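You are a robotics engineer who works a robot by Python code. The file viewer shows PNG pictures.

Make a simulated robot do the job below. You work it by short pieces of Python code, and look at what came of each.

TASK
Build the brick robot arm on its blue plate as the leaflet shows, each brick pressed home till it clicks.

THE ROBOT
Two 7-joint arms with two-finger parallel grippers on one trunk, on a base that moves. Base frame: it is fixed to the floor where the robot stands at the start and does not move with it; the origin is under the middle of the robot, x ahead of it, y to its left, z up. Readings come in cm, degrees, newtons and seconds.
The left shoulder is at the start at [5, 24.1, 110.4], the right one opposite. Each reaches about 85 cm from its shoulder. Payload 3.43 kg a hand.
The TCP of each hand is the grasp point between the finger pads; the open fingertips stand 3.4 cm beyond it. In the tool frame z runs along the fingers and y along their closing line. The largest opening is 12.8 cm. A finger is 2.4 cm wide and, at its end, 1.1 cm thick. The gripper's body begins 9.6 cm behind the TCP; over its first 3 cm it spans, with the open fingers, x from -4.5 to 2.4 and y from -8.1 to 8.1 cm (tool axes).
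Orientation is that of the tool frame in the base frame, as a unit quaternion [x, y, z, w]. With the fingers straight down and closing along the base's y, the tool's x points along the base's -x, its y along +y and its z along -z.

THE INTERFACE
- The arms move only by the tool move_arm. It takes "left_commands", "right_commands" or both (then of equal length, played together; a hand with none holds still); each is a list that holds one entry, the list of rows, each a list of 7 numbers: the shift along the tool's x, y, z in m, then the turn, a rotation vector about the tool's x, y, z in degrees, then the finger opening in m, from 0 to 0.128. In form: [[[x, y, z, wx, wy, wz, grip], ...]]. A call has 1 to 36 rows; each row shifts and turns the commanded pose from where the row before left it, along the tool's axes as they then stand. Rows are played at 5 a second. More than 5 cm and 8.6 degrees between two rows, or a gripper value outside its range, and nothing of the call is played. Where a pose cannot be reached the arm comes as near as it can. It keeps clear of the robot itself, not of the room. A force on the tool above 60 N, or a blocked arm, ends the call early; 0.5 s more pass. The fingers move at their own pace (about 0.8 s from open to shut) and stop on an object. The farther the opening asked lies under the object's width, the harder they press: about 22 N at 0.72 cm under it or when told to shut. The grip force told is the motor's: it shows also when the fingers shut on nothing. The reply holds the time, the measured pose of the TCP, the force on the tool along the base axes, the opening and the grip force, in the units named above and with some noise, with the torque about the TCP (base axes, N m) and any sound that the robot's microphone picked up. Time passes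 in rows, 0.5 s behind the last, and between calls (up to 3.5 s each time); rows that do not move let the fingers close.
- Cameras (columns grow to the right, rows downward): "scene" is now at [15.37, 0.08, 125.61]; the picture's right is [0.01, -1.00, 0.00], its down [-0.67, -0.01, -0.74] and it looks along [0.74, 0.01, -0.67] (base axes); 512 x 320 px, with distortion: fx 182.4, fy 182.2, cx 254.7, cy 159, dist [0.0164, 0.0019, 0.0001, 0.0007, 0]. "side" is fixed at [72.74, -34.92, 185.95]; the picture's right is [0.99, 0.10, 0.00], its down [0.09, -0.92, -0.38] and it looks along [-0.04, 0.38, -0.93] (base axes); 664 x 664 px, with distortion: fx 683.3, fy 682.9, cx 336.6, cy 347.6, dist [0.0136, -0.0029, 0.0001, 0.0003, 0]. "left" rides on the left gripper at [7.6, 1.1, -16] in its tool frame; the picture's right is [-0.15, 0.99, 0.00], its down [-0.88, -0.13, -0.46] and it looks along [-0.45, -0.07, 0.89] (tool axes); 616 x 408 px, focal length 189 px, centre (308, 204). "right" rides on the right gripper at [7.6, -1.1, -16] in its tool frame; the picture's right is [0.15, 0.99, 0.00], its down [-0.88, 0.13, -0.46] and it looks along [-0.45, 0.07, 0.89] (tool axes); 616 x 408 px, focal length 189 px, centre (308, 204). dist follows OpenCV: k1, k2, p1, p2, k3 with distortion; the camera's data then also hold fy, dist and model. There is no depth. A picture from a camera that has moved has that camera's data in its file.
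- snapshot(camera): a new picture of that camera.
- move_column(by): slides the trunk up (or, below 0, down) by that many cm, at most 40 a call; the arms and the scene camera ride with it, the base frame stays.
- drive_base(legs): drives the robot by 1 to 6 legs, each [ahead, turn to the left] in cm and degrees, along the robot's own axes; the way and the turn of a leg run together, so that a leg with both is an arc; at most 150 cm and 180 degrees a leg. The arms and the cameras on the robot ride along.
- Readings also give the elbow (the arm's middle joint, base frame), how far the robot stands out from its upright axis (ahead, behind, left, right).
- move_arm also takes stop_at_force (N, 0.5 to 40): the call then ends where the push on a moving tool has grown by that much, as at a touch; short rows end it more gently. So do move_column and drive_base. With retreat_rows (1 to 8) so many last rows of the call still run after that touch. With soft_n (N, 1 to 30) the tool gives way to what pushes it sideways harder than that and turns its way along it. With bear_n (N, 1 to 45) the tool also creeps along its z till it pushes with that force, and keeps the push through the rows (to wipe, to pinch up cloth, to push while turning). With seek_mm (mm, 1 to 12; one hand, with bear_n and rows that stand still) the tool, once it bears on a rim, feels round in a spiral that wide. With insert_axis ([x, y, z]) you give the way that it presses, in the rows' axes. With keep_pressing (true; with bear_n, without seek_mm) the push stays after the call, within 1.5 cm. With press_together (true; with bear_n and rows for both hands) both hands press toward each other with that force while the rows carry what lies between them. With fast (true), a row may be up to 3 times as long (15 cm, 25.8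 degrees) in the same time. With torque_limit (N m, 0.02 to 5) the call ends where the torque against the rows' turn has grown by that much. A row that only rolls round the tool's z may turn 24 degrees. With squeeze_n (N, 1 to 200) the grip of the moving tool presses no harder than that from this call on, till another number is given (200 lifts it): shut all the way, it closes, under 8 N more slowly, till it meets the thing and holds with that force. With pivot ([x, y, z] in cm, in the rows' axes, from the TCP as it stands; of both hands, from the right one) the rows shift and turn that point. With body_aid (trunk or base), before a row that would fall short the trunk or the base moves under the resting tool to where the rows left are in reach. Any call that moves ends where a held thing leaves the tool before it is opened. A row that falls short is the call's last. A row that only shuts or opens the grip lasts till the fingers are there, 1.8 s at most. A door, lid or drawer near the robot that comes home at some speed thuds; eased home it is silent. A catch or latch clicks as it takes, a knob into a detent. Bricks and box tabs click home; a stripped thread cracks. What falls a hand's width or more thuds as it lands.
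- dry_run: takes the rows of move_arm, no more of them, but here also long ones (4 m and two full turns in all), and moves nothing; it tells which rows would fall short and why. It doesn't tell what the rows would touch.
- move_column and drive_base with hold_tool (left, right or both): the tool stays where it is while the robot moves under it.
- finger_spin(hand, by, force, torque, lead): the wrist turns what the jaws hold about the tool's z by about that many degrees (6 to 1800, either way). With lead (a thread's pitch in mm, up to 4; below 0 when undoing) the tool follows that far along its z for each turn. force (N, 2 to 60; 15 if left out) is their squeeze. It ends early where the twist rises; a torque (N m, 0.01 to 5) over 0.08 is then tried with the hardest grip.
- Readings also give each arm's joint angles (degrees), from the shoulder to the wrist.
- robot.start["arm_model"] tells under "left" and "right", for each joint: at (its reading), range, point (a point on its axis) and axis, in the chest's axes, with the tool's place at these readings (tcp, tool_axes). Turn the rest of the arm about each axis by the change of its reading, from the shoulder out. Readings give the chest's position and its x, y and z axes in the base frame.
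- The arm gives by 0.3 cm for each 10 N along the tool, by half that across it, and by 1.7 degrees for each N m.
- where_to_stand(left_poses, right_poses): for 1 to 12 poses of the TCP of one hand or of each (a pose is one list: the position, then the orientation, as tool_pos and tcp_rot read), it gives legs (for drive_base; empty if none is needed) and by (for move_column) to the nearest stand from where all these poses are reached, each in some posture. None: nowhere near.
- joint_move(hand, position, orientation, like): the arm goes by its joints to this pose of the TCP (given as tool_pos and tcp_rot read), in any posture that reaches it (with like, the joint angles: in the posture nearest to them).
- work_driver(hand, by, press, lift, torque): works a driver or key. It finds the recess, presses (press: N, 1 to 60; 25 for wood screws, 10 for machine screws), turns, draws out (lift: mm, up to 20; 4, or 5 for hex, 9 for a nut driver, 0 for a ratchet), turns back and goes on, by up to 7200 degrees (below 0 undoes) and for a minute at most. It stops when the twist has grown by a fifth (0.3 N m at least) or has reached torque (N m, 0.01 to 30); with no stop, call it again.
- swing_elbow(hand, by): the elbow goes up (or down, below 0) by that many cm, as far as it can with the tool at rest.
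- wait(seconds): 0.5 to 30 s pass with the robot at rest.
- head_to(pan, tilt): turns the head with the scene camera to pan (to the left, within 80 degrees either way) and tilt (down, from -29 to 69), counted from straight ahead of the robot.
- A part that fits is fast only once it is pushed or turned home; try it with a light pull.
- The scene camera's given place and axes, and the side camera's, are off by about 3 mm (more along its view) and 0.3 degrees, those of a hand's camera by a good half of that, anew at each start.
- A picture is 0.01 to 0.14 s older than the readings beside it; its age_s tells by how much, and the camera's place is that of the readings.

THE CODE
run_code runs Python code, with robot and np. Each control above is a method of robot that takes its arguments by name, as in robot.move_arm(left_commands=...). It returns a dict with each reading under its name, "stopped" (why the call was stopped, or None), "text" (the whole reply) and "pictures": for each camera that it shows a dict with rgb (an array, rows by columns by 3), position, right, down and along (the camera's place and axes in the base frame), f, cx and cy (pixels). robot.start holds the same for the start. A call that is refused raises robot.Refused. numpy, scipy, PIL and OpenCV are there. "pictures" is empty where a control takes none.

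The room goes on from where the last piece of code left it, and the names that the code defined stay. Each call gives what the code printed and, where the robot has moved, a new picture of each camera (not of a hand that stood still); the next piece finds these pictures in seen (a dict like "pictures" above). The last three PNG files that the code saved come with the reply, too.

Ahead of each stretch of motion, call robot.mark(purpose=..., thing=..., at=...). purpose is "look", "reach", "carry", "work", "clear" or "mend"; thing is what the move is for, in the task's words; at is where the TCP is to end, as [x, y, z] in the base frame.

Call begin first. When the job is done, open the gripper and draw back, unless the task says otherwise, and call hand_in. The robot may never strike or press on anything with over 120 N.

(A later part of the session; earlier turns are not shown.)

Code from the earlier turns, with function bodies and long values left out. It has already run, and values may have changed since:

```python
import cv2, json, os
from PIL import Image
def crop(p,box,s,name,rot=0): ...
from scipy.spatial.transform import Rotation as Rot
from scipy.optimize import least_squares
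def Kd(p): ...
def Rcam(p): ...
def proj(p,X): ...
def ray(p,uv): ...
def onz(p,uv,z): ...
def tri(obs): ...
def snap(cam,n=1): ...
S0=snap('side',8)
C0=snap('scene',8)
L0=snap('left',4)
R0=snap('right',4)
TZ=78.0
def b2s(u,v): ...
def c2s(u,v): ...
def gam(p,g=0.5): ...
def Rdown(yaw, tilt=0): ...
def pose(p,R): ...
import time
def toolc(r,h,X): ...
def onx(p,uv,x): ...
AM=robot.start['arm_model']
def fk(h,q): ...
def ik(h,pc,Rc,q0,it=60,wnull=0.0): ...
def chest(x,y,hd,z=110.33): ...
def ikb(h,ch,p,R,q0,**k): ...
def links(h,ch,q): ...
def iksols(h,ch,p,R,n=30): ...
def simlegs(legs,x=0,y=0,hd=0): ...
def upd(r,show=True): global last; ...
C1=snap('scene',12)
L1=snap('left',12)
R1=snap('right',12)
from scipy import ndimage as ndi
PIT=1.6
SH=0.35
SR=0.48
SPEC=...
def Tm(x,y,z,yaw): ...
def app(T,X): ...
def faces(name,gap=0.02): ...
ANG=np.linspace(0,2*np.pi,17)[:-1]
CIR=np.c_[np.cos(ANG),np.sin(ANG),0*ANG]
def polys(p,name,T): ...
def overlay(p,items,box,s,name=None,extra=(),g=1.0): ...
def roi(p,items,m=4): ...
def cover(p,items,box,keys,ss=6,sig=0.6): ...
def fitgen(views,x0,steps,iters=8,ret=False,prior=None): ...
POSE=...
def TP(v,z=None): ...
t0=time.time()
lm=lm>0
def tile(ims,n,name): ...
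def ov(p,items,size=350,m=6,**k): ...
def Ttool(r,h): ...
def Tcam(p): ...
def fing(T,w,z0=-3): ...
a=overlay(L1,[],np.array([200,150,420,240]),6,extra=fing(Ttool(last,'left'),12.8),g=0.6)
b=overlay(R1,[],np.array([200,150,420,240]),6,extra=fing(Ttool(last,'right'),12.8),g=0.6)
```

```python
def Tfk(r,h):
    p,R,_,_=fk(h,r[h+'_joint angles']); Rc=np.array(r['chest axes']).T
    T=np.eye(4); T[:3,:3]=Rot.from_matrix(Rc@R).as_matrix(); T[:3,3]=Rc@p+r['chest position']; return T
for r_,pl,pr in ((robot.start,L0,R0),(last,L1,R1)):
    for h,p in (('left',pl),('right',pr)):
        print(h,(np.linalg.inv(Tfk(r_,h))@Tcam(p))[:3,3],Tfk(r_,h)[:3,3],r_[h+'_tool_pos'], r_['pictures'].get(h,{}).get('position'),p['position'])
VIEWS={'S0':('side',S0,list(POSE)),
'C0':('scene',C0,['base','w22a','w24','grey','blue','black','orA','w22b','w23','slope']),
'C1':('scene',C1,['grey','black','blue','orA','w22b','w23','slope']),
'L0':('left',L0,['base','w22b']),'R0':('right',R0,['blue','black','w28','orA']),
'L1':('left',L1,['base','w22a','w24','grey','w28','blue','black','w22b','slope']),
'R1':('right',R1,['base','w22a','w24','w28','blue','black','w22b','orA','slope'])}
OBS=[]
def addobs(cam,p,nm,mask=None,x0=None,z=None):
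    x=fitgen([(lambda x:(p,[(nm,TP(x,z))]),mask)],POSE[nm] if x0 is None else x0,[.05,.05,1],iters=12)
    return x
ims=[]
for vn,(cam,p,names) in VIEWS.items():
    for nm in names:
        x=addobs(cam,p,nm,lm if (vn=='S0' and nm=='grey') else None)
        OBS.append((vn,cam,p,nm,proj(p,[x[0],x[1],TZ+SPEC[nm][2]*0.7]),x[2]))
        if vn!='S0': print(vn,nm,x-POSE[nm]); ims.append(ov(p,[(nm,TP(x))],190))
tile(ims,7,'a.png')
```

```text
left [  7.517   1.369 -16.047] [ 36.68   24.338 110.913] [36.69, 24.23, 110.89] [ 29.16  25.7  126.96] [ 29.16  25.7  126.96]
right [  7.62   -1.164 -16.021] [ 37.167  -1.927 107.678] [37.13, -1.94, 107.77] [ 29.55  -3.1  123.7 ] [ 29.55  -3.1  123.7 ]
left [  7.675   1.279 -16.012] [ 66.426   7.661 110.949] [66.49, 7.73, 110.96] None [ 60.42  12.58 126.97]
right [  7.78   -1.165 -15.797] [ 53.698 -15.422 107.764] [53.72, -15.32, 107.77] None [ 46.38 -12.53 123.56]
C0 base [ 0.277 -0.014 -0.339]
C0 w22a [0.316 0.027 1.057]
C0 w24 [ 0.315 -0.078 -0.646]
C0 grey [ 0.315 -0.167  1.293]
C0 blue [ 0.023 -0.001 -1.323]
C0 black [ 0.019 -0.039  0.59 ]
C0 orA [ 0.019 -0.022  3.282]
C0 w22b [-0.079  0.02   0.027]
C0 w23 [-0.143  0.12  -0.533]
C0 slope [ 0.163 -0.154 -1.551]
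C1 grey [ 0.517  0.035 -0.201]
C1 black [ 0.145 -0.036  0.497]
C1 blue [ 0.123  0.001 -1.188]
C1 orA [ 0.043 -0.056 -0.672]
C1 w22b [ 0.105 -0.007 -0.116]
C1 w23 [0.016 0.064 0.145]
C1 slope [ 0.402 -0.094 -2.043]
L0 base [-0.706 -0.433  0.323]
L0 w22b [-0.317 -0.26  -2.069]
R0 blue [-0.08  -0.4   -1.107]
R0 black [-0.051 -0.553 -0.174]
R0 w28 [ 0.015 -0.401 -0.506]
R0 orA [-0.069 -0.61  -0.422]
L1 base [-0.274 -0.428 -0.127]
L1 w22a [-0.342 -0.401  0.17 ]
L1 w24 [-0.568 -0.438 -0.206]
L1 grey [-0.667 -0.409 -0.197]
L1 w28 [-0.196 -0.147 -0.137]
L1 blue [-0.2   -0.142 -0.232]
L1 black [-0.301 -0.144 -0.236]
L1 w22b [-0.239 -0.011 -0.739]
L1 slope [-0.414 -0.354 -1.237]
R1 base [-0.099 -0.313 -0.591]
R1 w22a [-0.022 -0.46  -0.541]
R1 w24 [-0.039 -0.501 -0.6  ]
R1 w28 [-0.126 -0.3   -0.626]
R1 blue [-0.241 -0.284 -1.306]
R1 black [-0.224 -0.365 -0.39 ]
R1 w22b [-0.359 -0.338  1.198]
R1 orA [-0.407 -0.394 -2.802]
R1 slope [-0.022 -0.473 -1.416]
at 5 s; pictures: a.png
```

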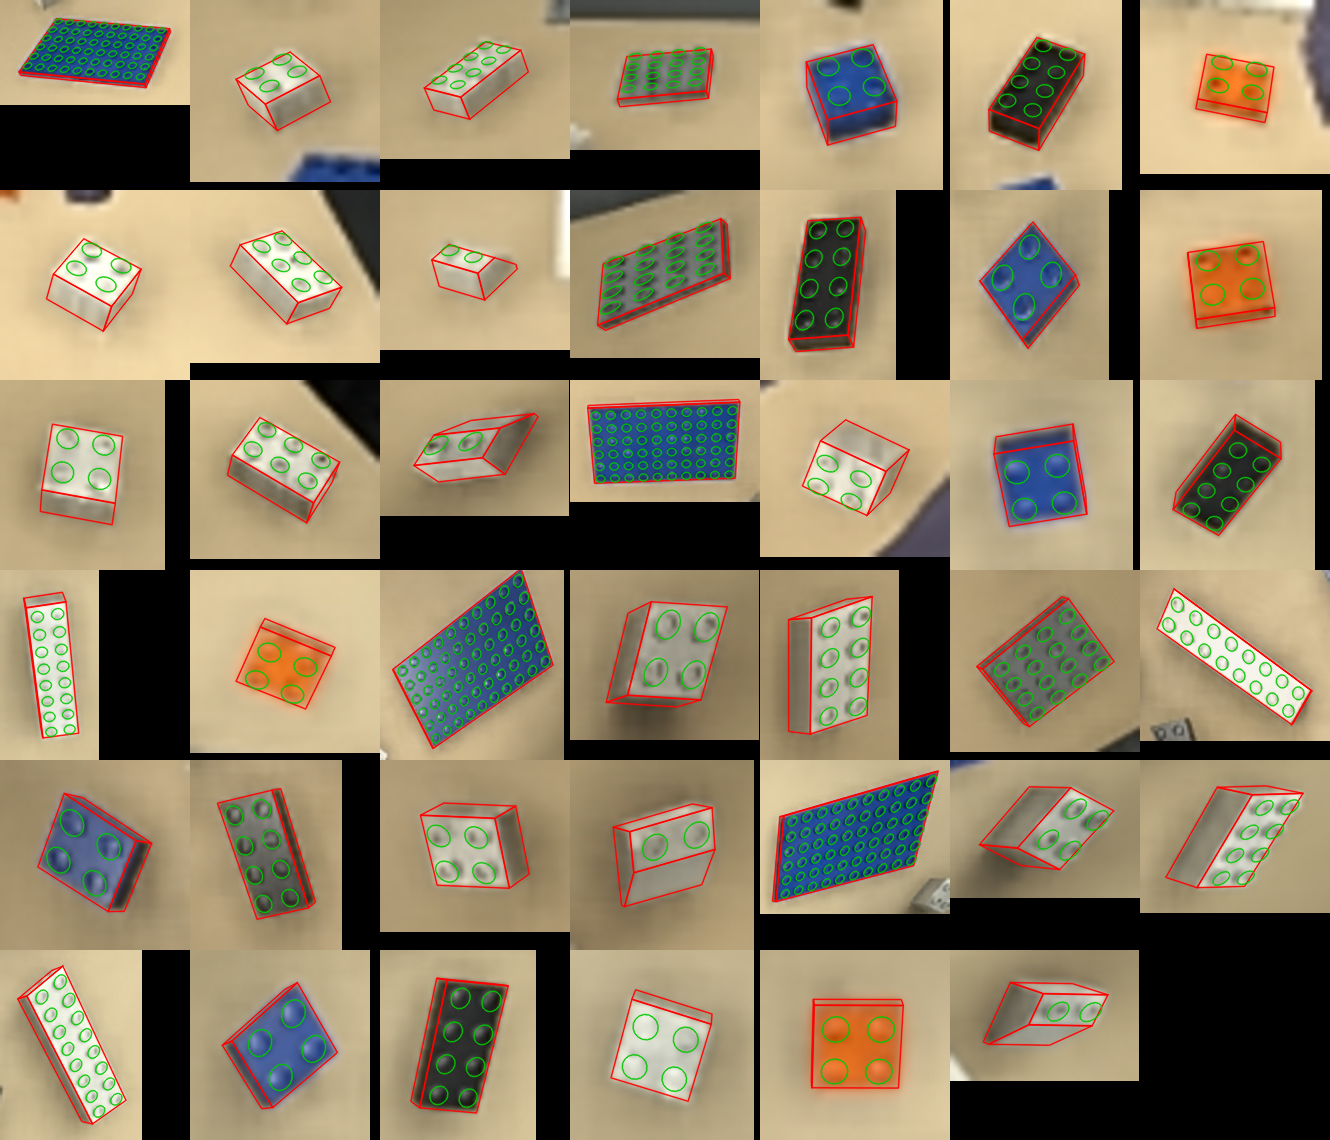

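```python
def Tbest(r,h):
    A=Tfk(r,h); B=Ttool(r,h); T=A.copy(); T[:3,3]=0.8*A[:3,3]+0.2*B[:3,3]
    T[:3,:3]=Rot.from_matrix([A[:3,:3],B[:3,:3]]).mean().as_matrix(); return T
def mk(Rm,t):
    T=np.eye(4); T[:3,:3]=Rm; T[:3,3]=t; return T
def dT(v): return mk(Rot.from_rotvec(np.radians(v[3:6])).as_matrix(),v[:3])
def orth(M):
    u,s,vt=np.linalg.svd(np.array(M,float)); return u@vt
MN={'left':mk(orth([[-.145,-.881,-.451],[.989,-.129,-.067],[0,-.455,.890]]),[7.6,1.13,-16.0]),'right':mk(orth([[.145,-.881,-.451],[.989,.129,.067],[0,-.455,.890]]),[7.6,-1.13,-16.0])}
def withT(p,T):
    q=dict(p); q['position']=T[:3,3].copy(); q['right'],q['down'],q['along']=T[:3,0].copy(),T[:3,1].copy(),T[:3,2].copy(); return q
VT={'L0':Tbest(robot.start,'left'),'R0':Tbest(robot.start,'right'),'L1':Tbest(last,'left'),'R1':Tbest(last,'right')}
def px6(u,v): return np.array([200+(u+.5)/6-.5,150+(v+.5)/6-.5])
FOBS=[('left',12.8,1,-1,px6(288,200)),('left',12.8,-1,-1,px6(312,315)),('left',12.8,1,1,px6(998,97)),('left',12.8,-1,1,px6(1000,218)),
      ('right',12.8,1,-1,px6(283,108)),('right',12.8,-1,-1,px6(281,225)),('right',12.8,1,1,px6(1020,213)),('right',12.8,-1,1,px6(980,332))]
ZOBS=[]
def bundle(show=True):
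    global CAL,TZ,VD,FP
    names=list(POSE); vns=sorted({o[0] for o in OBS}); cams=['side','scene','left','right']
    def unpack(x):
        cal={c:x[6*i:6*i+6] for i,c in enumerate(cams)}; tz=x[24]; fp=x[25:28]
        b={n:x[28+2*i:30+2*i] for i,n in enumerate(names)}; o=28+2*len(names)
        vd={v:x[o+6*i:o+6*i+6] for i,v in enumerate(vns)}; return cal,tz,fp,b,vd
    def res(x):
        cal,tz,fp,b,vd=unpack(x); R=[]; cache={}
        for vn,cam,p,nm,uv,yaw in OBS:
            if vn not in cache:
                cache[vn]=withT(p,(VT[vn]@dT(vd[vn])@MN[cam] if cam in MN else Tcam(p)@dT(vd[vn]))@dT(cal[cam]))
            R+=list((proj(cache[vn],[*b[nm],tz+SPEC[nm][2]*0.7])-uv)/0.25)
        n0=len(R)
        for h,w,sx,sy,uv in FOBS:
            R+=list((proj(withT(L0,MN[h]@dT(cal[h])),[sx*(1.2+fp[0]),sy*(w/2+fp[1]),3.4+fp[2]])-uv)/0.6)
        n1=len(R)
        for z,sd in ZOBS: R.append((tz-z)/sd)
        R+=list(fp/[0.1,0.2,0.15])
        for c in cams: R+=list(cal[c]/(np.array([.3,.3,.5,.3,.3,.3])*(0.6 if c in MN else 1)))
        for v in vns: R+=list(vd[v]/(np.array([.001]*6) if v[0]=='S' else np.array([.1,.1,.1,.1,.1,.1]) if v[0]=='C' else np.array([.05,.05,.05,.07,.07,.07])))
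        res.n=(n0,n1); return np.array(R)
    x0=np.r_[np.zeros(24),TZ,0,0,0,np.concatenate([POSE[n][:2] for n in names]),np.zeros(6*len(vns))]
    s=least_squares(res,x0,loss='soft_l1',f_scale=2); CAL,TZn,FP,b,VD=unpack(s.x); sd=np.sqrt(np.diag(np.linalg.inv(s.jac.T@s.jac)))
    if show:
        print('rms px',0.25*np.sqrt(np.mean(s.fun[:res.n[0]]**2)),'finger',0.6*s.fun[res.n[0]:res.n[1]]); print('TZ',TZn,sd[24],'fp',FP)
        for i,c in enumerate(cams): print(c,CAL[c],sd[6*i:6*i+6])
        for i,n in enumerate(names): print(n,b[n],b[n]-POSE[n][:2],sd[28+2*i:30+2*i],np.median([o[5] for o in OBS if o[3]==n]).round(1))
    TZ=float(TZn)
    for n in names: POSE[n]=[*b[n],float(np.median([o[5] for o in OBS if o[3]==n]))]
bundle()
```

```text
rms px 0.11220282611824191 finger [-1.018 -0.048  0.849 -0.59   0.161  0.129 -0.048  0.184 -0.055 -0.379  0.159  0.807 -0.289  0.255  0.256 -0.639]
TZ 77.76478035393409 0.20728758029185865 fp [-0.043  0.112 -0.064]
side [-0.043  0.122 -0.066 -0.122 -0.009 -0.014] [0.24  0.258 0.236 0.131 0.127 0.102]
scene [ 0.198  0.147 -0.025  0.003  0.039 -0.281] [0.127 0.182 0.182 0.156 0.125 0.11 ]
left [ 0.086  0.135 -0.148 -0.149  0.136  0.09 ] [0.058 0.078 0.182 0.128 0.106 0.104]
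right [ 0.03  -0.109  0.379 -0.041  0.066 -0.418] [0.049 0.077 0.182 0.116 0.094 0.11 ]
base [58.497 25.429] [-0.057 -0.32 ] [0.121 0.095] -96.2
w22a [68.904 35.803] [-0.015 -0.291] [0.142 0.129] -41.3
w24 [82.464 39.476] [-0.038 -0.273] [0.17  0.149] -19.7
grey [95.082 34.974] [-0.008 -0.274] [0.195 0.15 ] 10.0
w28 [53.849  8.272] [-0.024 -0.288] [0.102 0.068] 18.0
blue [47.685 -0.868] [-0.07  -0.309] [0.092 0.059] 18.3
black [56.48  -1.179] [-0.055 -0.33 ] [0.098 0.061] -26.4
orA [ 64.043 -15.275] [-0.048 -0.339] [0.106 0.075] -19.4
w22b [ 55.291 -18.829] [-0.046 -0.343] [0.093 0.074] -40.2
w23 [ 55.905 -30.829] [-0.046 -0.356] [0.102 0.098] 22.5
w22c [99.957 -0.4  ] [ 0.03  -0.292] [0.186 0.117] 27.2
orB [100.004 -10.752] [ 0.039 -0.318] [0.186 0.116] -31.0
yellow [ 90.492 -29.913] [ 0.025 -0.358] [0.164 0.121] -43.5
slope [76.769 24.252] [ 0.006 -0.329] [0.144 0.108] -22.6
at 5 s; pictures: none, as the robot has not moved
```

```python
RD=Rot.from_quat([0,1,0,0])
def s2R(s): return Rot.from_euler('z',s[3],degrees=True)*RD*Rot.from_rotvec(np.radians([s[4],s[5],0]))
def s2T(s): return mk(s2R(s).as_matrix(),s[:3])
def T2s(T,g=0,near=None):
    R=Rot.from_matrix(T[:3,:3]); z=T[:3,2]
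    ax=np.cross([0,0,-1],z); sw=Rot.from_rotvec(ax/np.linalg.norm(ax)*np.arcsin(min(1,np.linalg.norm(ax)))) if np.linalg.norm(ax)>1e-9 else Rot.identity()
    yaw=np.degrees((sw.inv()*R*RD.inv()).as_rotvec()[2])
    if near is not None: yaw=near+(yaw-near+180)%360-180
    t=np.degrees((Rdown(yaw).inv()*R).as_rotvec())
    return np.array([*T[:3,3],yaw,t[0],t[1],g])
GRIP={'left':12.8,'right':12.8}; YAW={'left':-30,'right':-30}
def now(h): return T2s(Tbest(last,h),GRIP[h],YAW[h])
def W(p,yaw,g,tx=0,ty=0): return np.array([p[0],p[1],p[2],yaw,tx,ty,g],float)
def dense(ws,v=4.2,w=7.6,blend=1.2):
    ws=np.array(ws,float); d=np.diff(ws,axis=0)
    c=np.maximum(np.maximum(np.linalg.norm(d[:,:3],axis=1)/v,np.linalg.norm(d[:,3:6],axis=1)/w),1e-3); u=np.r_[0,np.cumsum(c)]
    du=0.02; uu=np.arange(-blend,u[-1]+blend+du,du)
    P=np.stack([np.interp(uu,u,ws[:,i]) for i in range(7)],1)
    k=np.hanning(int(2*blend/du)+1); k/=k.sum()
    Pp=np.vstack([np.repeat(P[:1],len(k),0),P,np.repeat(P[-1:],len(k),0)])
    P=np.stack([np.convolve(Pp[:,i],k,'same')[len(k):-len(k)] for i in range(7)],1)
    return P,uu[-1]-uu[0]
def path(ws,n=None,v=4.2,w=7.6,blend=1.6):
    P,L=dense(ws,v,w,blend); L2=L-blend*0.8
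    if n is None: n=max(2,int(np.ceil(L2)))
    t=blend*0.4+L2*np.arange(1,n+1)/n
    S=np.stack([np.interp(t,np.linspace(0,L,len(P)),P[:,i]) for i in range(7)],1); S[-1]=ws[-1]
    return np.vstack([ws[0],S])
def rows(S):
    o=[]
    for a,b in zip(S[:-1],S[1:]):
        Ra=s2R(a); o.append([float(x) for x in [*Ra.inv().apply(b[:3]-a[:3])/100,*np.degrees((Ra.inv()*s2R(b)).as_rotvec()),min(0.128,max(0,b[6]/100))]])
    return o
# obstacles
LF=np.array([[69.3,-22.0,77.8],[75.9,19.5,77.8],[84.2,-24.7,104.6],[90.8,16.7,104.6],[88.2,-25.1,77.8],[95.0,16.4,77.8]])
def quadpts(a,b,c,d,n=45,m=32):
    u,v=np.meshgrid(np.linspace(0,1,n),np.linspace(0,1,m)); u=u.ravel()[:,None]; v=v.ravel()[:,None]
    return (a*(1-u)+b*u)*(1-v)+(c*(1-u)+d*u)*v
from scipy.spatial import cKDTree
LTREE=cKDTree(np.vstack([quadpts(*LF[:4]),quadpts(*LF[2:])]))
def boxpts(x,y,z,st=1.0):
    g=[np.linspace(a,b,max(2,int((b-a)/st)+2)) for a,b in (x,y,z)]; return np.array(np.meshgrid(*g)).reshape(3,-1).T
def handpts(h,g):
    sy=1 if h=='left' else -1; yb=max(6.5,g/2+1.7)
    P=[boxpts((-1.2,1.2),(g/2,g/2+1.7),(-9.6,3.4)),boxpts((-1.2,1.2),(-g/2-1.7,-g/2),(-9.6,3.4)),boxpts((-2.4,2.4),(-yb,yb),(-15,-9.6)),
       boxpts((-4.5,0),(-2.2,2.2),(-14,-9.6)),boxpts((4,10),sorted((-1.2*sy,3.6*sy)),(-21,-14.8))]
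    P+=[CIR*4.2+[0,0,z] for z in np.arange(-28,-14,1.5)]
    return np.vstack(P)
def chestof(r): return np.array(r['chest position']),orth(np.array(r['chest axes']).T)
def check(h,S,ch=None,q=None,show=True):
    ch=ch or chestof(last); q=np.array(last[h+'_joint angles']) if q is None else q; m=np.full(4,99.); em=0; lo,hi=np.array(AM[h]['range']).T; mg=99
    for s in S:
        X=app(s2T(s),handpts(h,s[6])); q,e=ikb(h,ch,s[:3],s2R(s),q); L=links(h,ch,q); em=max(em,e); mg=min(mg,np.minimum(q-lo,hi-q).min())
        fa=L[3]+np.linspace(0,1,20)[:,None]*(L[5]-L[3])
        m=np.minimum(m,[LTREE.query(X)[0].min(),106.8-X[:,0].max(),X[:,2].min()-TZ,LTREE.query(fa)[0].min()-4.8])
    if show: print(h,'rows',len(S)-1,'clear leaflet,wall,table,forearm',m.round(1),'ik err %.2f margin %.0f'%(em,mg),'q',q.round(),'elbow',L[3].round())
    return q
def dry(**Ss):
    r=robot.dry_run(**{h+'_commands':[rows(S)] for h,S in Ss.items()}); print('dry:',r['text']); return r
g=POSE['grey']
SL=path([now('left'),W([84,33,104],5,10),W([g[0],g[1],92],g[2],8.6),W([g[0],g[1],TZ+3.4+4],g[2],8.6)])
print(SL.round(1)); check('left',SL); dry(left=SL)
```

```text
[[ 66.4   7.7 111.  -30.1  -0.   -0.   12.8]
 [ 67.    8.4 110.7 -29.   -0.   -0.   12.7]
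 [ 68.6  10.8 110.1 -25.7  -0.   -0.   12.5]
 [ 70.8  13.9 109.2 -21.4  -0.   -0.   12.1]
 [ 73.   17.1 108.4 -17.1  -0.   -0.   11.8]
 [ 75.1  20.2 107.5 -12.7  -0.   -0.   11.4]
 [ 77.3  23.4 106.6  -8.3  -0.   -0.   11.1]
 [ 79.5  26.5 105.8  -3.9  -0.   -0.   10.7]
 [ 81.7  29.7 104.9   0.4  -0.   -0.   10.4]
 [ 84.   32.2 103.6   4.1  -0.   -0.   10. ]
 [ 86.5  33.4 101.2   6.1  -0.   -0.    9.7]
 [ 89.2  33.9  98.4   7.4   0.    0.    9.3]
 [ 91.8  34.4  95.5   8.6   0.    0.    9. ]
 [ 94.1  34.8  92.5   9.6   0.    0.    8.7]
 [ 95.   35.   89.   10.    0.    0.    8.6]
 [ 95.1  35.   86.1  10.    0.    0.    8.6]
 [ 95.1  35.   85.2  10.    0.    0.    8.6]]
left rows 16 clear leaflet,wall,table,forearm [ 7.7  6.9  4.  14.3] ik err 0.02 margin 1 q [-65. 122.  31.  48. 126. -73.  18.] elbow [ 66.  37. 116.]
dry: every row is in reach
at 5 s; pictures: scene, side
```

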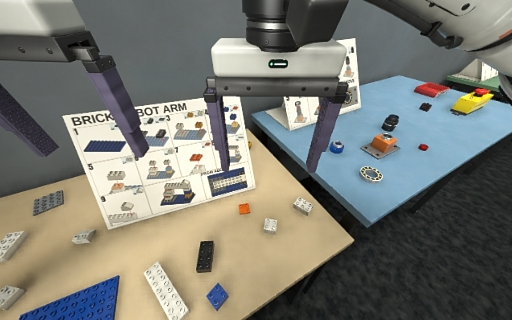

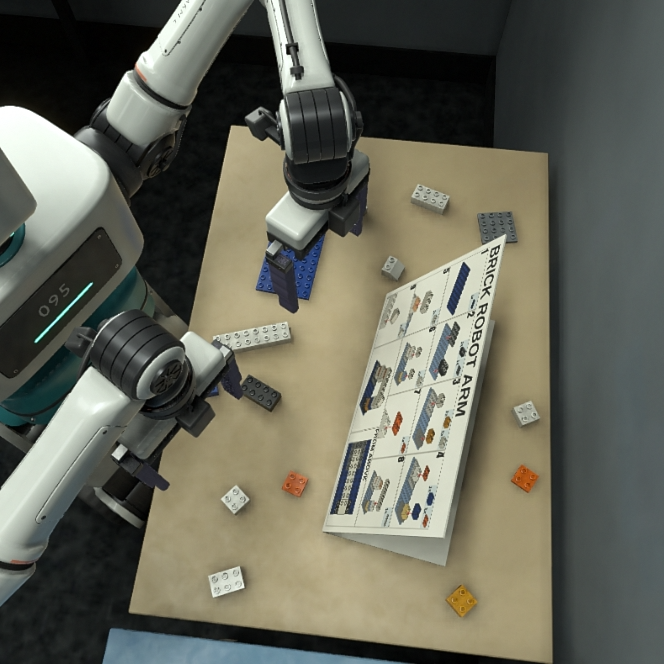

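```python
CMD={}
def go(show=False,dryfirst=True,**kw):
    Ss={h:kw.pop(h) for h in ('left','right') if h in kw}; n=max(len(S) for S in Ss.values())
    Ss={h:np.vstack([S]+[S[-1:]]*(n-len(S))) for h,S in Ss.items()}
    cm={h+'_commands':[rows(S)] for h,S in Ss.items()}
    if dryfirst:
        t=robot.dry_run(**cm)['text']
        if t!='every row is in reach': print('NOT MOVED:',t); return None
    r=upd(robot.move_arm(**cm,**kw),show)
    for h,S in Ss.items():
        GRIP[h]=S[-1,6]; YAW[h]=S[-1,3]; CMD[h]=S[-1].copy()
    rep(r,Ss); return r
def rep(r,hs=('left','right')):
    known=('tool_pos','tcp_rot','wrist_force','moment','width','gripper_force','joint angles','elbow')
    ex={k:v for k,v in r.items() if k not in ('text','pictures','trunk travel left (down, up)','robot x, y, heading','stands out','chest axes','head pan, tilt') and not k.endswith(known)}
    print(ex)
    for h in hs:
        s=now(h); print(h,s[:6].round(2),'err',(s-CMD[h])[:6].round(2) if h in CMD else '','F',r[h+'_wrist_force'],'M',r[h+'_moment'],'w',r[h+'_width'],r[h+'_gripper_force'],'q',r[h+'_joint angles'],'el',r[h+'_elbow'])
b=POSE['black']
SR_=path([now('right'),W([b[0],b[1]-1,95],b[2],6.5),W([b[0],b[1],TZ+3.4+5],b[2],5.6)],n=len(SL)-1)
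check('right',SR_)
robot.mark(purpose='reach',thing='grey 4x4 plate and black 2x4 brick',at=[g[0],g[1],TZ+3.7])
r=go(left=SL,right=SR_,show=True)
```

```text
right rows 16 clear leaflet,wall,table,forearm [14.3 45.3  5.  24.8] ik err 0.01 margin 5 q [ 91.  -7. -92.  92. -89.  88. -84.] elbow [ 44. -29. 111.]
time_s: 9.0
left_tool_pos: [95.02, 34.82, 85.25]
left_tcp_rot: [-0.088, 0.996, 0.0, -0.001]
left_wrist_force: [-0.6, -0.6, 0.2]
left_moment: [0.04, 0.04, -0.02]
left_width: 8.7
left_gripper_force: 0.1
left_joint angles: [-65.1, 122.4, 31.4, 47.7, 126.0, -73.8, 17.9]
left_elbow: [66.12, 37.28, 116.48]
right_tool_pos: [56.51, -1.18, 86.1]
right_tcp_rot: [0.231, 0.973, 0.001, 0.001]
right_wrist_force: [-0.1, -0.6, 0.6]
right_moment: [0.0, 0.0, 0.0]
right_width: 5.67
right_gripper_force: 0.0
right_joint angles: [96.7, -7.7, -96.8, 92.6, -83.9, 82.0, -84.0]
right_elbow: [44.12, -28.19, 113.33]
left joints allow a turn about the tool's z of: [190.0, -160.0]
right joints allow a turn about the tool's z of: [260.0, -80.0]
trunk travel left (down, up): [-27.5, 12.6]
robot x, y, heading: [22.6, 4.98, -29.7]
stands out: [53.9, 28.0, 68.7, 29.8]
chest position: [22.43, 4.89, 110.31]
chest axes: [[0.8658, -0.5005, 0.0], [0.5005, 0.8658, 0.0], [0.0, 0.0, 1.0]]
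head pan, tilt: [0.6, 41.8]
{'stopped': None, 'time_s': 9.0, "left joints allow a turn about the tool's z of": [190.0, -160.0], "right joints allow a turn about the tool's z of": [260.0, -80.0], 'chest position': [22.43, 4.89, 110.31]}
left [94.96 34.78 85.16 10.07 -0.03  0.19] err [-0.12 -0.2  -0.    0.02 -0.03  0.19] F [-0.6, -0.6, 0.2] M [0.04, 0.04, -0.02] w 8.7 0.1 q [-65.1, 122.4, 31.4, 47.7, 126.0, -73.8, 17.9] el [66.12, 37.28, 116.48]
right [ 56.4   -1.2   86.1  -26.62  -0.11  -0.16] err [-0.08 -0.02 -0.06 -0.23 -0.11 -0.16] F [-0.1, -0.6, 0.6] M [0.0, 0.0, 0.0] w 5.67 0.0 q [96.7, -7.7, -96.8, 92.6, -83.9, 82.0, -84.0] el [44.12, -28.19, 113.33]
at 9 s; pictures: scene, right, left, side
```

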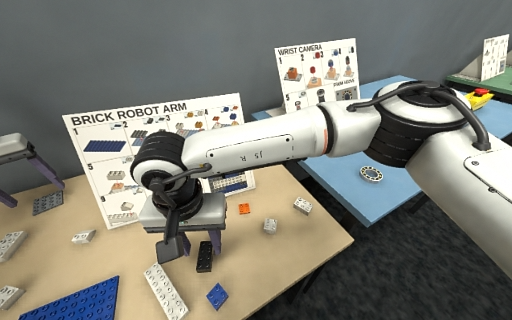

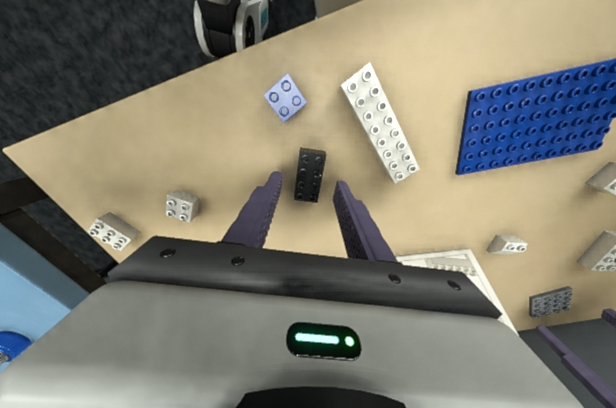

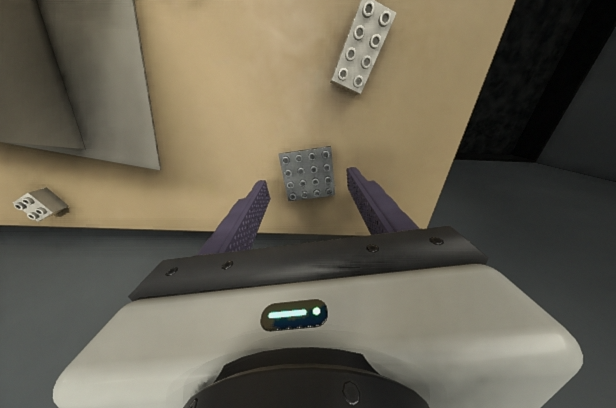

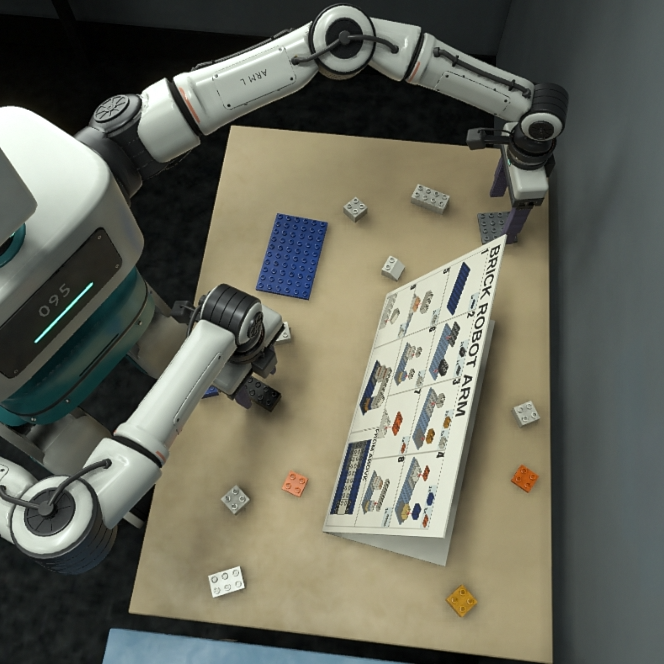

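```python
def calcam(p,cam,T=None):
    return withT(p,(T@MN[cam] if cam in MN else Tcam(p))@dT(CAL[cam]))
def hsnap(h,n=6):
    p=snap(h,n); T=Tbest(last,h); q=calcam(p,h,T); q['T']=T; q['w']=last[h+'_width']; q['h']=h; return q
def fmask(p,grow=1):
    # True where the hand's own fingers and body do not hide the picture
    m=np.ones(p['rgb'].shape[:2],np.uint8); w=p['w']/2+0.05
    for s in (-1,1):
        for (y0,y1,z0,z1) in ((w,w+1.2,-9.6,3.4),(w,w+1.8,-9.6,0)):
            X=np.array([(x,s*y,z) for x in (-1.25,1.25) for y in (y0,y1) for z in (z0,z1)])
            cv2.fillConvexPoly(m,cv2.convexHull(np.round(proj(p,app(p['T'],X))).astype(np.int32)),0)
    X=np.array([(x,y,z) for x in (-2.4,2.45) for y in (-6.6,6.6) for z in (-9.6,-14)])
    cv2.fillConvexPoly(m,cv2.convexHull(np.round(proj(p,app(p['T'],X))).astype(np.int32)),0)
    return ndi.binary_erosion(m>0,iterations=grow,border_value=1)
def addview(vn,p,names,zs={}):
    cam=p['h']; VT[vn]=p['T']; ims=[]; mk_=fmask(p)
    for nm in names:
        x=addobs(cam,p,nm,mk_); print(vn,nm,x,x-POSE[nm]); ims.append(ov(p,[(nm,TP(x))],340))
        OBS.append((vn,cam,p,nm,proj(p,[x[0],x[1],TZ+SPEC[nm][2]*0.7]),x[2]))
    return ims
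L2=hsnap('left'); R2=hsnap('right')
ims=addview('L2',L2,['grey','w22c'])+addview('R2',R2,['black','blue','w28','w22b','w23','slope','grey'])
tile(ims,4,'a.png')
a=overlay(L2,[],np.array([240,135,380,225]),9,extra=fing(L2['T'],L2['w']),g=0.6)
b=overlay(R2,[],np.array([240,140,380,215]),9,extra=fing(R2['T'],R2['w']),g=0.6)
tile([a,b],1,'b.png')
```

```text
L2 grey [95.182 34.881  8.703] [ 0.099 -0.093 -1.343]
L2 w22c [99.953 -0.689 26.908] [-0.005 -0.29  -0.285]
R2 black [ 56.525  -1.138 -26.327] [0.045 0.042 0.066]
R2 blue [47.723 -0.852 18.559] [0.038 0.016 0.295]
R2 w28 [53.936  8.337 18.109] [0.087 0.065 0.113]
R2 w22b [ 55.33  -18.898 -40.559] [ 0.039 -0.069 -0.397]
R2 w23 [ 55.959 -31.029  22.376] [ 0.053 -0.2   -0.143]
R2 slope [ 76.892  24.345 -21.608] [0.123 0.093 0.987]
R2 grey [95.18  35.035 10.05 ] [0.098 0.061 0.005]
at 9 s; pictures: a.png, b.png
```

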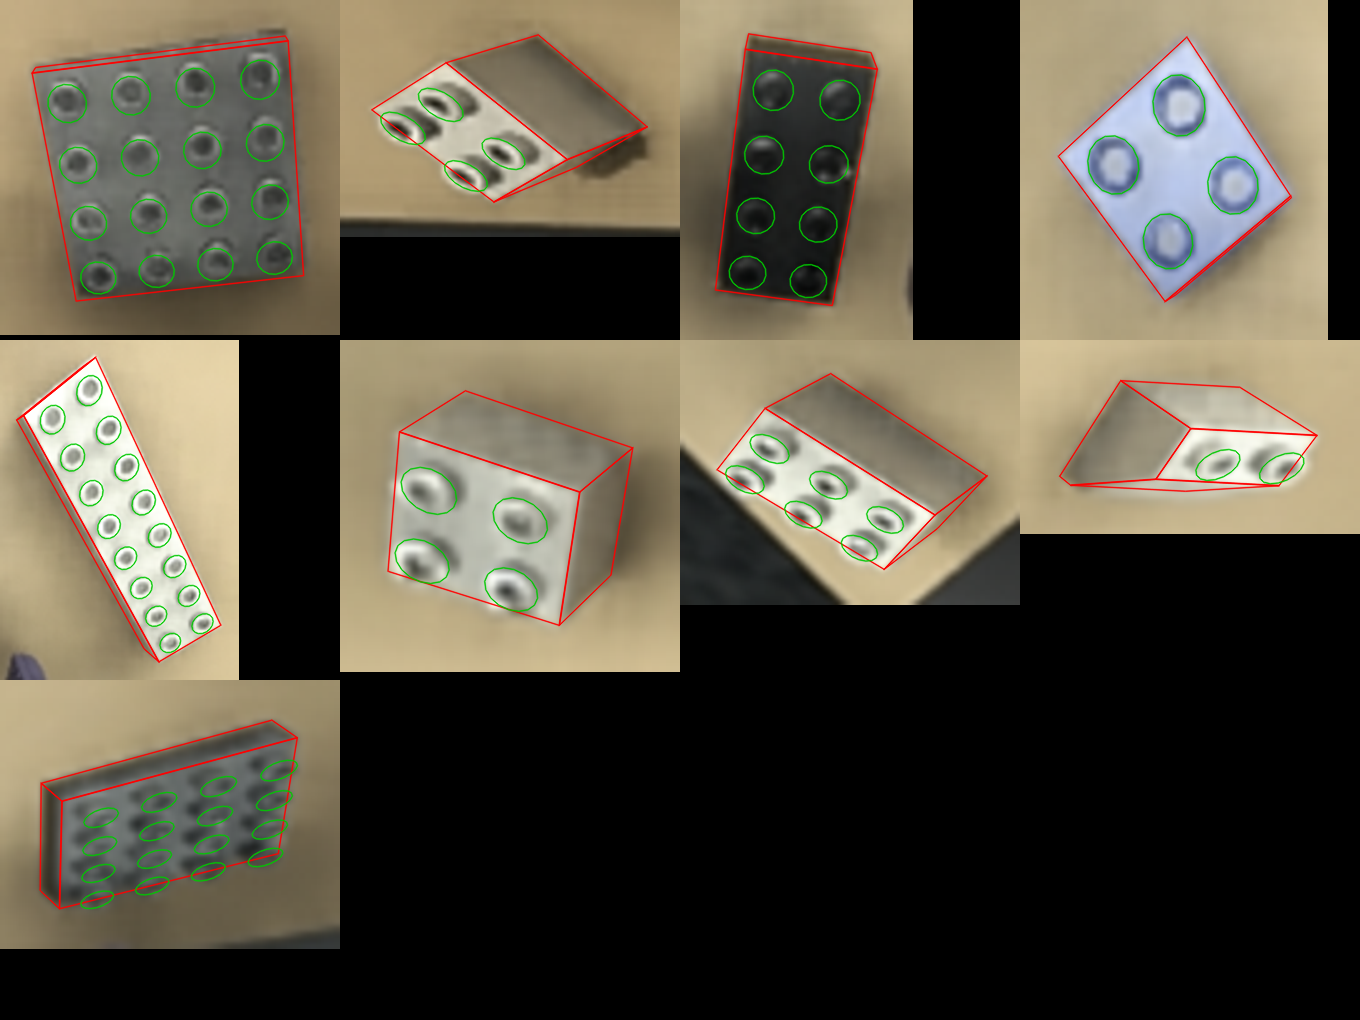

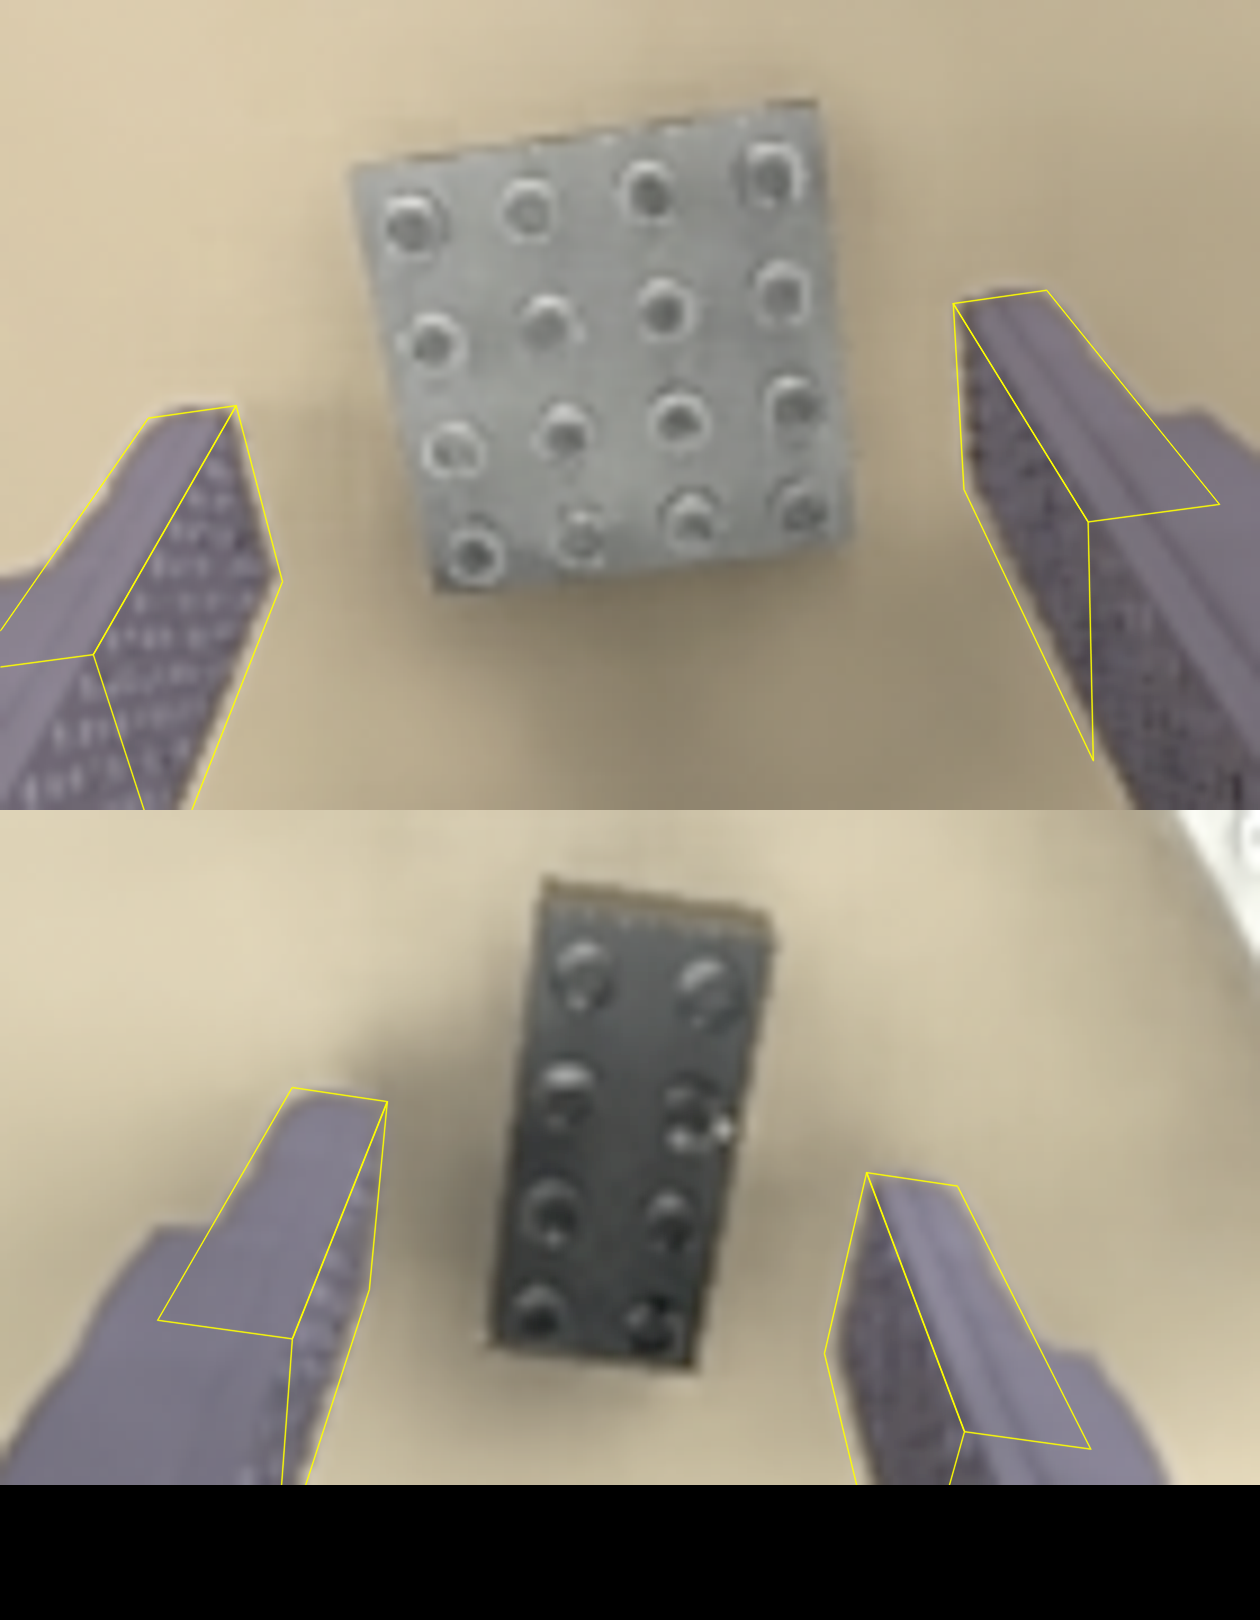

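```python
def polys(p,name,T):
    F,st,h=faces(name); out=[]
    cl=app(np.linalg.inv(T),p['position'])
    for n,v,nn in F:
        if (cl-v[0])@nn>0: out.append((n,proj(p,app(T,v))))
    c=np.c_[st,np.full(len(st),h)]
    lo=proj(p,app(T,c[:,None,:]+SR*CIR[None])); hi=proj(p,app(T,c[:,None,:]+SR*CIR[None]+[0,0,SH])); ho=proj(p,app(T,c[:,None,:]+0.27*CIR[None]+[0,0,SH]))
    for i in np.argsort(-np.linalg.norm(c-cl,axis=1)):
        for k in range(16):
            k2=(k+1)%16; nn=CIR[k]+CIR[k2]
            if (cl-c[i]-SR*CIR[k])@nn>0: out.append(('ss%d'%(k//4),np.array([lo[i,k],lo[i,k2],hi[i,k2],hi[i,k]])))
        out.append(('st',hi[i])); out.append(('ssh',ho[i]))
    return out
def fn_dims(p,nm):
    def f(x):
        global SH,SR
        SH,SR=x[4],x[5]; return p,[(nm,Tm(x[0],x[1],x[3],x[2]))]
    return f
for p,nm in ((L2,'grey'),(R2,'w28'),(R2,'black'),(R2,'base'),(R2,'w22b'),(R2,'w23'),(L2,'w24')):
    x,sd=fitgen([(fn_dims(p,nm),fmask(p))],[*POSE[nm],TZ,0.35,0.48],[.04,.04,.7,.08,.05,.03],iters=15,ret=True); print(nm,x,sd)
SH,SR=0.35,0.48
def px9(u,v,o): return np.array([240+(u+.5)/9-.5,o+(v+.5)/9-.5])
FOBS+=[('left',8.65,1,-1,px9(238,404,135)),('left',8.65,-1,-1,px9(281,578,135)),('left',8.65,1,1,px9(955,302,135)),('left',8.65,-1,1,px9(972,482,135)),
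       ('right',5.65,1,-1,px9(385,1103-810,140)),('right',5.65,-1,-1,px9(366,1280-810,140)),('right',5.65,1,1,px9(870,1172-810,140)),('right',5.65,-1,1,px9(838,1350-810,140))]
```

```text
grey [94.946 34.905  9.709 77.748  0.648  0.249] [0.016 0.007 0.131 0.046 0.046 0.013]
w28 [53.886  8.306 18.053 77.89   0.466  0.481] [0.003 0.003 0.025 0.012 0.01  0.003]
black [ 56.655  -1.17  -26.251  77.371   0.572   0.288] [0.012 0.005 0.098 0.033 0.064 0.019]
base [ 58.575  25.589 -96.16   77.78    0.443   0.479] [0.002 0.004 0.016 0.006 0.004 0.002]
w22b [ 55.228 -18.511 -40.048  78.182   0.484   0.424] [0.011 0.032 0.263 0.039 0.014 0.01 ]
w23 [ 55.833 -30.394  22.371  78.194   0.432   0.463] [0.005 0.019 0.15  0.015 0.007 0.006]
w24 [ 82.453  39.411 -19.32   77.936   0.391   0.476] [0.004 0.004 0.056 0.015 0.011 0.003]
at 9 s; pictures: none, as the robot has not moved
```

```python
SH,SR=0.45,0.475
def redo():
    global OBS
    new=[]
    for vn,cam,p,nm,uv,yaw in OBS:
        q=withT(p,(VT[vn]@dT(VD.get(vn,np.zeros(6)))@MN[cam])@dT(CAL[cam])) if cam in MN else withT(p,Tcam(p)@dT(VD[vn])@dT(CAL[cam]))
        mk_=fmask(p) if 'T' in p else (lm if (vn=='S0' and nm=='grey') else None)
        x=addobs(cam,q,nm,mk_)
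        new.append((vn,cam,p,nm,proj(q,[x[0],x[1],TZ+SPEC[nm][2]*0.7]),x[2]))
    OBS=new
OBS+=[('R2','right',R2,'base',None,0),('L2','left',L2,'w24',None,0)]
redo(); bundle()
L2=dict(calcam(L2,'left',L2['T'])); R2=dict(calcam(R2,'right',R2['T']))
for p,nm in ((L2,'grey'),(R2,'w28'),(R2,'black'),(R2,'base'),(L2,'w24')):
    x,sd=fitgen([(lambda x:(p,[(nm,Tm(x[0],x[1],x[3],x[2]))]),fmask(p))],[*POSE[nm],TZ],[.04,.04,.7,.08],iters=15,ret=True); print(nm,x,sd)
xg=addobs('left',L2,'grey',fmask(L2)); xb=addobs('right',R2,'black',fmask(R2)); print(xg,xb)
tile([ov(L2,[('grey',TP(xg))],600),ov(R2,[('black',TP(xb))],600)],2,'a.png')
```

```text
rms px 0.11720222731288092 finger [-0.53  -0.393  1.302 -0.954  0.079 -0.143 -0.13  -0.122  0.277 -0.56   0.485  0.645 -0.226 -0.041  0.315 -0.923 -0.484  0.453 -0.287 -0.033  0.557
  0.308 -0.228  0.229 -0.33   0.064 -0.114  0.593  0.371  0.438 -0.644  0.074]
TZ 77.83233039808432 0.15846436124322444 fp [-0.05   0.058 -0.089]
side [-0.058  0.177  0.083 -0.103  0.018  0.034] [0.23  0.235 0.17  0.114 0.112 0.069]
scene [ 0.147  0.072  0.062 -0.014  0.085 -0.247] [0.12  0.173 0.159 0.153 0.108 0.096]
left [ 0.053  0.171 -0.1   -0.16   0.163  0.093] [0.039 0.07  0.151 0.103 0.072 0.073]
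right [-0.014 -0.107  0.477 -0.105  0.122 -0.373] [0.033 0.066 0.151 0.082 0.06  0.072]
base [58.572 25.404] [ 0.075 -0.025] [0.067 0.05 ] -96.2
w22a [68.958 35.731] [ 0.054 -0.072] [0.074 0.058] -41.3
w24 [82.506 39.397] [ 0.042 -0.079] [0.076 0.056] -19.3
grey [95.065 34.899] [-0.017 -0.075] [0.086 0.057] 9.7
w28 [53.92   8.243] [ 0.071 -0.029] [0.063 0.04 ] 18.2
blue [47.78  -0.869] [ 0.094 -0.001] [0.064 0.042] 18.9
black [56.537 -1.185] [ 0.057 -0.006] [0.064 0.041] -26.2
orA [ 64.06  -15.266] [0.017 0.009] [0.075 0.053] -18.5
w22b [ 55.338 -18.805] [0.047 0.024] [0.069 0.053] -40.0
w23 [ 55.939 -30.788] [0.033 0.041] [0.077 0.071] 22.7
w22c [99.942 -0.455] [-0.016 -0.056] [0.091 0.07 ] 27.0
orB [ 99.974 -10.779] [-0.029 -0.026] [0.103 0.074] -31.1
yellow [ 90.469 -29.901] [-0.023  0.012] [0.104 0.075] -43.6
slope [76.801 24.197] [ 0.032 -0.056] [0.074 0.047] -22.2
grey [95.075 34.892  9.599 77.78 ] [0.015 0.007 0.139 0.043]
w28 [53.949  8.262 18.062 77.839] [0.003 0.003 0.025 0.01 ]
black [ 56.703  -1.199 -26.363  77.352] [0.013 0.006 0.093 0.036]
base [ 58.652  25.57  -96.155  77.701] [0.002 0.005 0.017 0.005]
w24 [ 82.515  39.387 -19.318  77.878] [0.004 0.004 0.054 0.014]
[95.062 34.893  9.698] [ 56.536  -1.167 -26.324]
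at 9 s; pictures: a.png
```

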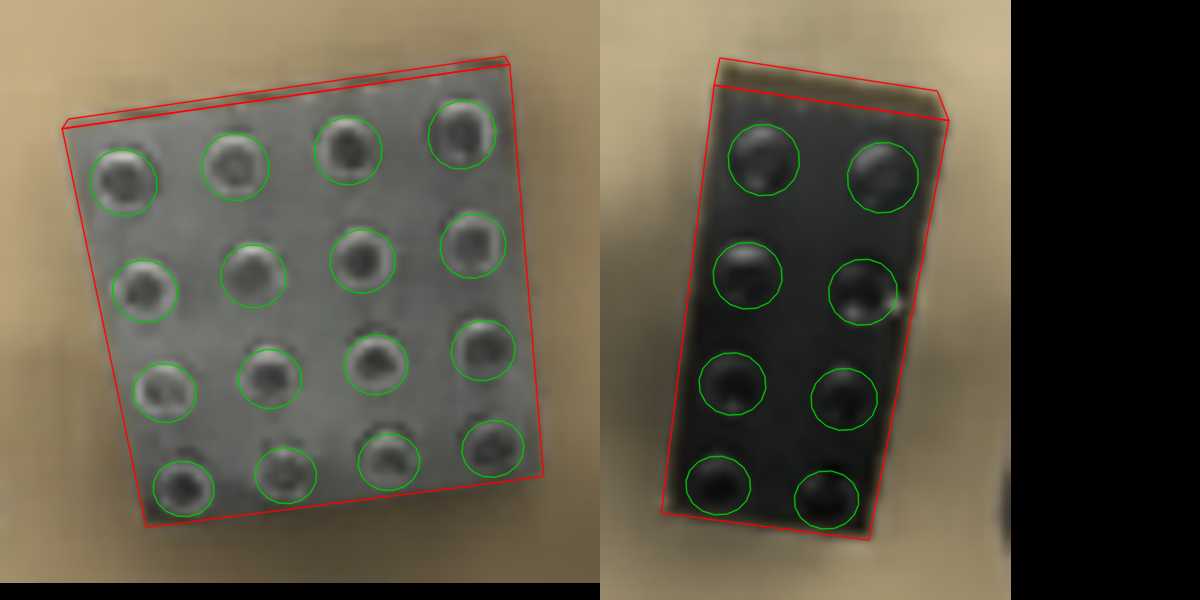

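```python
SL=path([now('left'),W([xg[0],xg[1],TZ+3.4+2],xg[2],8.2),W([xg[0],xg[1],TZ+3.4+0.24],xg[2],7.8)],n=6,v=1.2)
SR_=path([now('right'),W([xb[0],xb[1],TZ+3.4+3],xb[2],5.2),W([xb[0],xb[1],TZ+3.4+0.8],xb[2],4.8)],n=6,v=1.2)
print(SL.round(2))
r=go(left=SL,right=SR_)
L3=hsnap('left'); R3=hsnap('right')
for p,nm in ((L3,'grey'),(R3,'black')):
    x,sd=fitgen([(lambda x:(p,[(nm,Tm(x[0],x[1],x[3],x[2]))]),fmask(p))],[*POSE[nm],TZ],[.04,.04,.7,.08],iters=15,ret=True); print(nm,x,sd)
    x=addobs(p['h'],p,nm,fmask(p)); print(x,np.linalg.inv(p['T'])@TP(x))
tile([overlay(L3,[('grey',TP(xg))],np.array([250,135,370,230]),7,extra=fing(L3['T'],L3['w']),g=.7),overlay(R3,[('black',TP(xb))],np.array([250,135,370,230]),7,extra=fing(R3['T'],R3['w']),g=.7)],1,'a.png')
```

```text
[[94.96 34.78 85.16 10.07 -0.03  0.19  8.6 ]
 [94.97 34.79 84.95 10.02 -0.03  0.17  8.56]
 [95.   34.83 84.28  9.9  -0.02  0.11  8.42]
 [95.04 34.87 83.31  9.76 -0.01  0.03  8.21]
 [95.06 34.89 82.34  9.7  -0.    0.    8.  ]
 [95.06 34.89 81.68  9.7   0.    0.    7.85]
 [95.06 34.89 81.47  9.7   0.    0.    7.8 ]]
{'stopped': None, 'time_s': 11.0, "left joints allow a turn about the tool's z of": [180.0, -160.0], "right joints allow a turn about the tool's z of": [260.0, -80.0], 'chest position': [22.46, 4.98, 110.64]}
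left [95.22 35.11 81.44  9.64  0.12  0.03] err [ 0.15  0.21 -0.03 -0.06  0.12  0.03] F [0.0, -0.3, -0.2] M [0.01, 0.01, 0.0] w 7.8 0.0 q [-67.6, 130.3, 9.9, 45.1, 150.5, -64.2, 8.9] el [67.52, 33.78, 116.63]
right [ 56.5   -1.08  82.06 -25.94  -0.01   0.4 ] err [-0.03  0.09  0.02  0.38 -0.01  0.4 ] F [0.2, 0.7, 0.4] M [-0.04, -0.01, -0.04] w 4.86 0.0 q [92.4, -8.6, -101.1, 90.9, -87.3, 78.5, -85.1] el [44.4, -28.05, 111.58]
grey [95.119 34.966  9.835 77.68 ] [0.012 0.005 0.117 0.03 ]
[95.065 34.97   9.931] [[-1.     0.005  0.001  0.17 ]
 [ 0.005  1.    -0.002 -0.101]
 [-0.001 -0.002 -1.     3.608]
 [ 0.     0.     0.     1.   ]]
black [ 56.669  -1.115 -26.043  77.443] [0.012 0.006 0.115 0.029]
[ 56.532  -1.071 -25.826] [[-1.     0.002  0.007 -0.052]
 [ 0.002  1.     0.     0.021]
 [-0.007  0.    -1.     4.224]
 [ 0.     0.     0.     1.   ]]
at 11 s; pictures: scene, right, left, side, a.png
```

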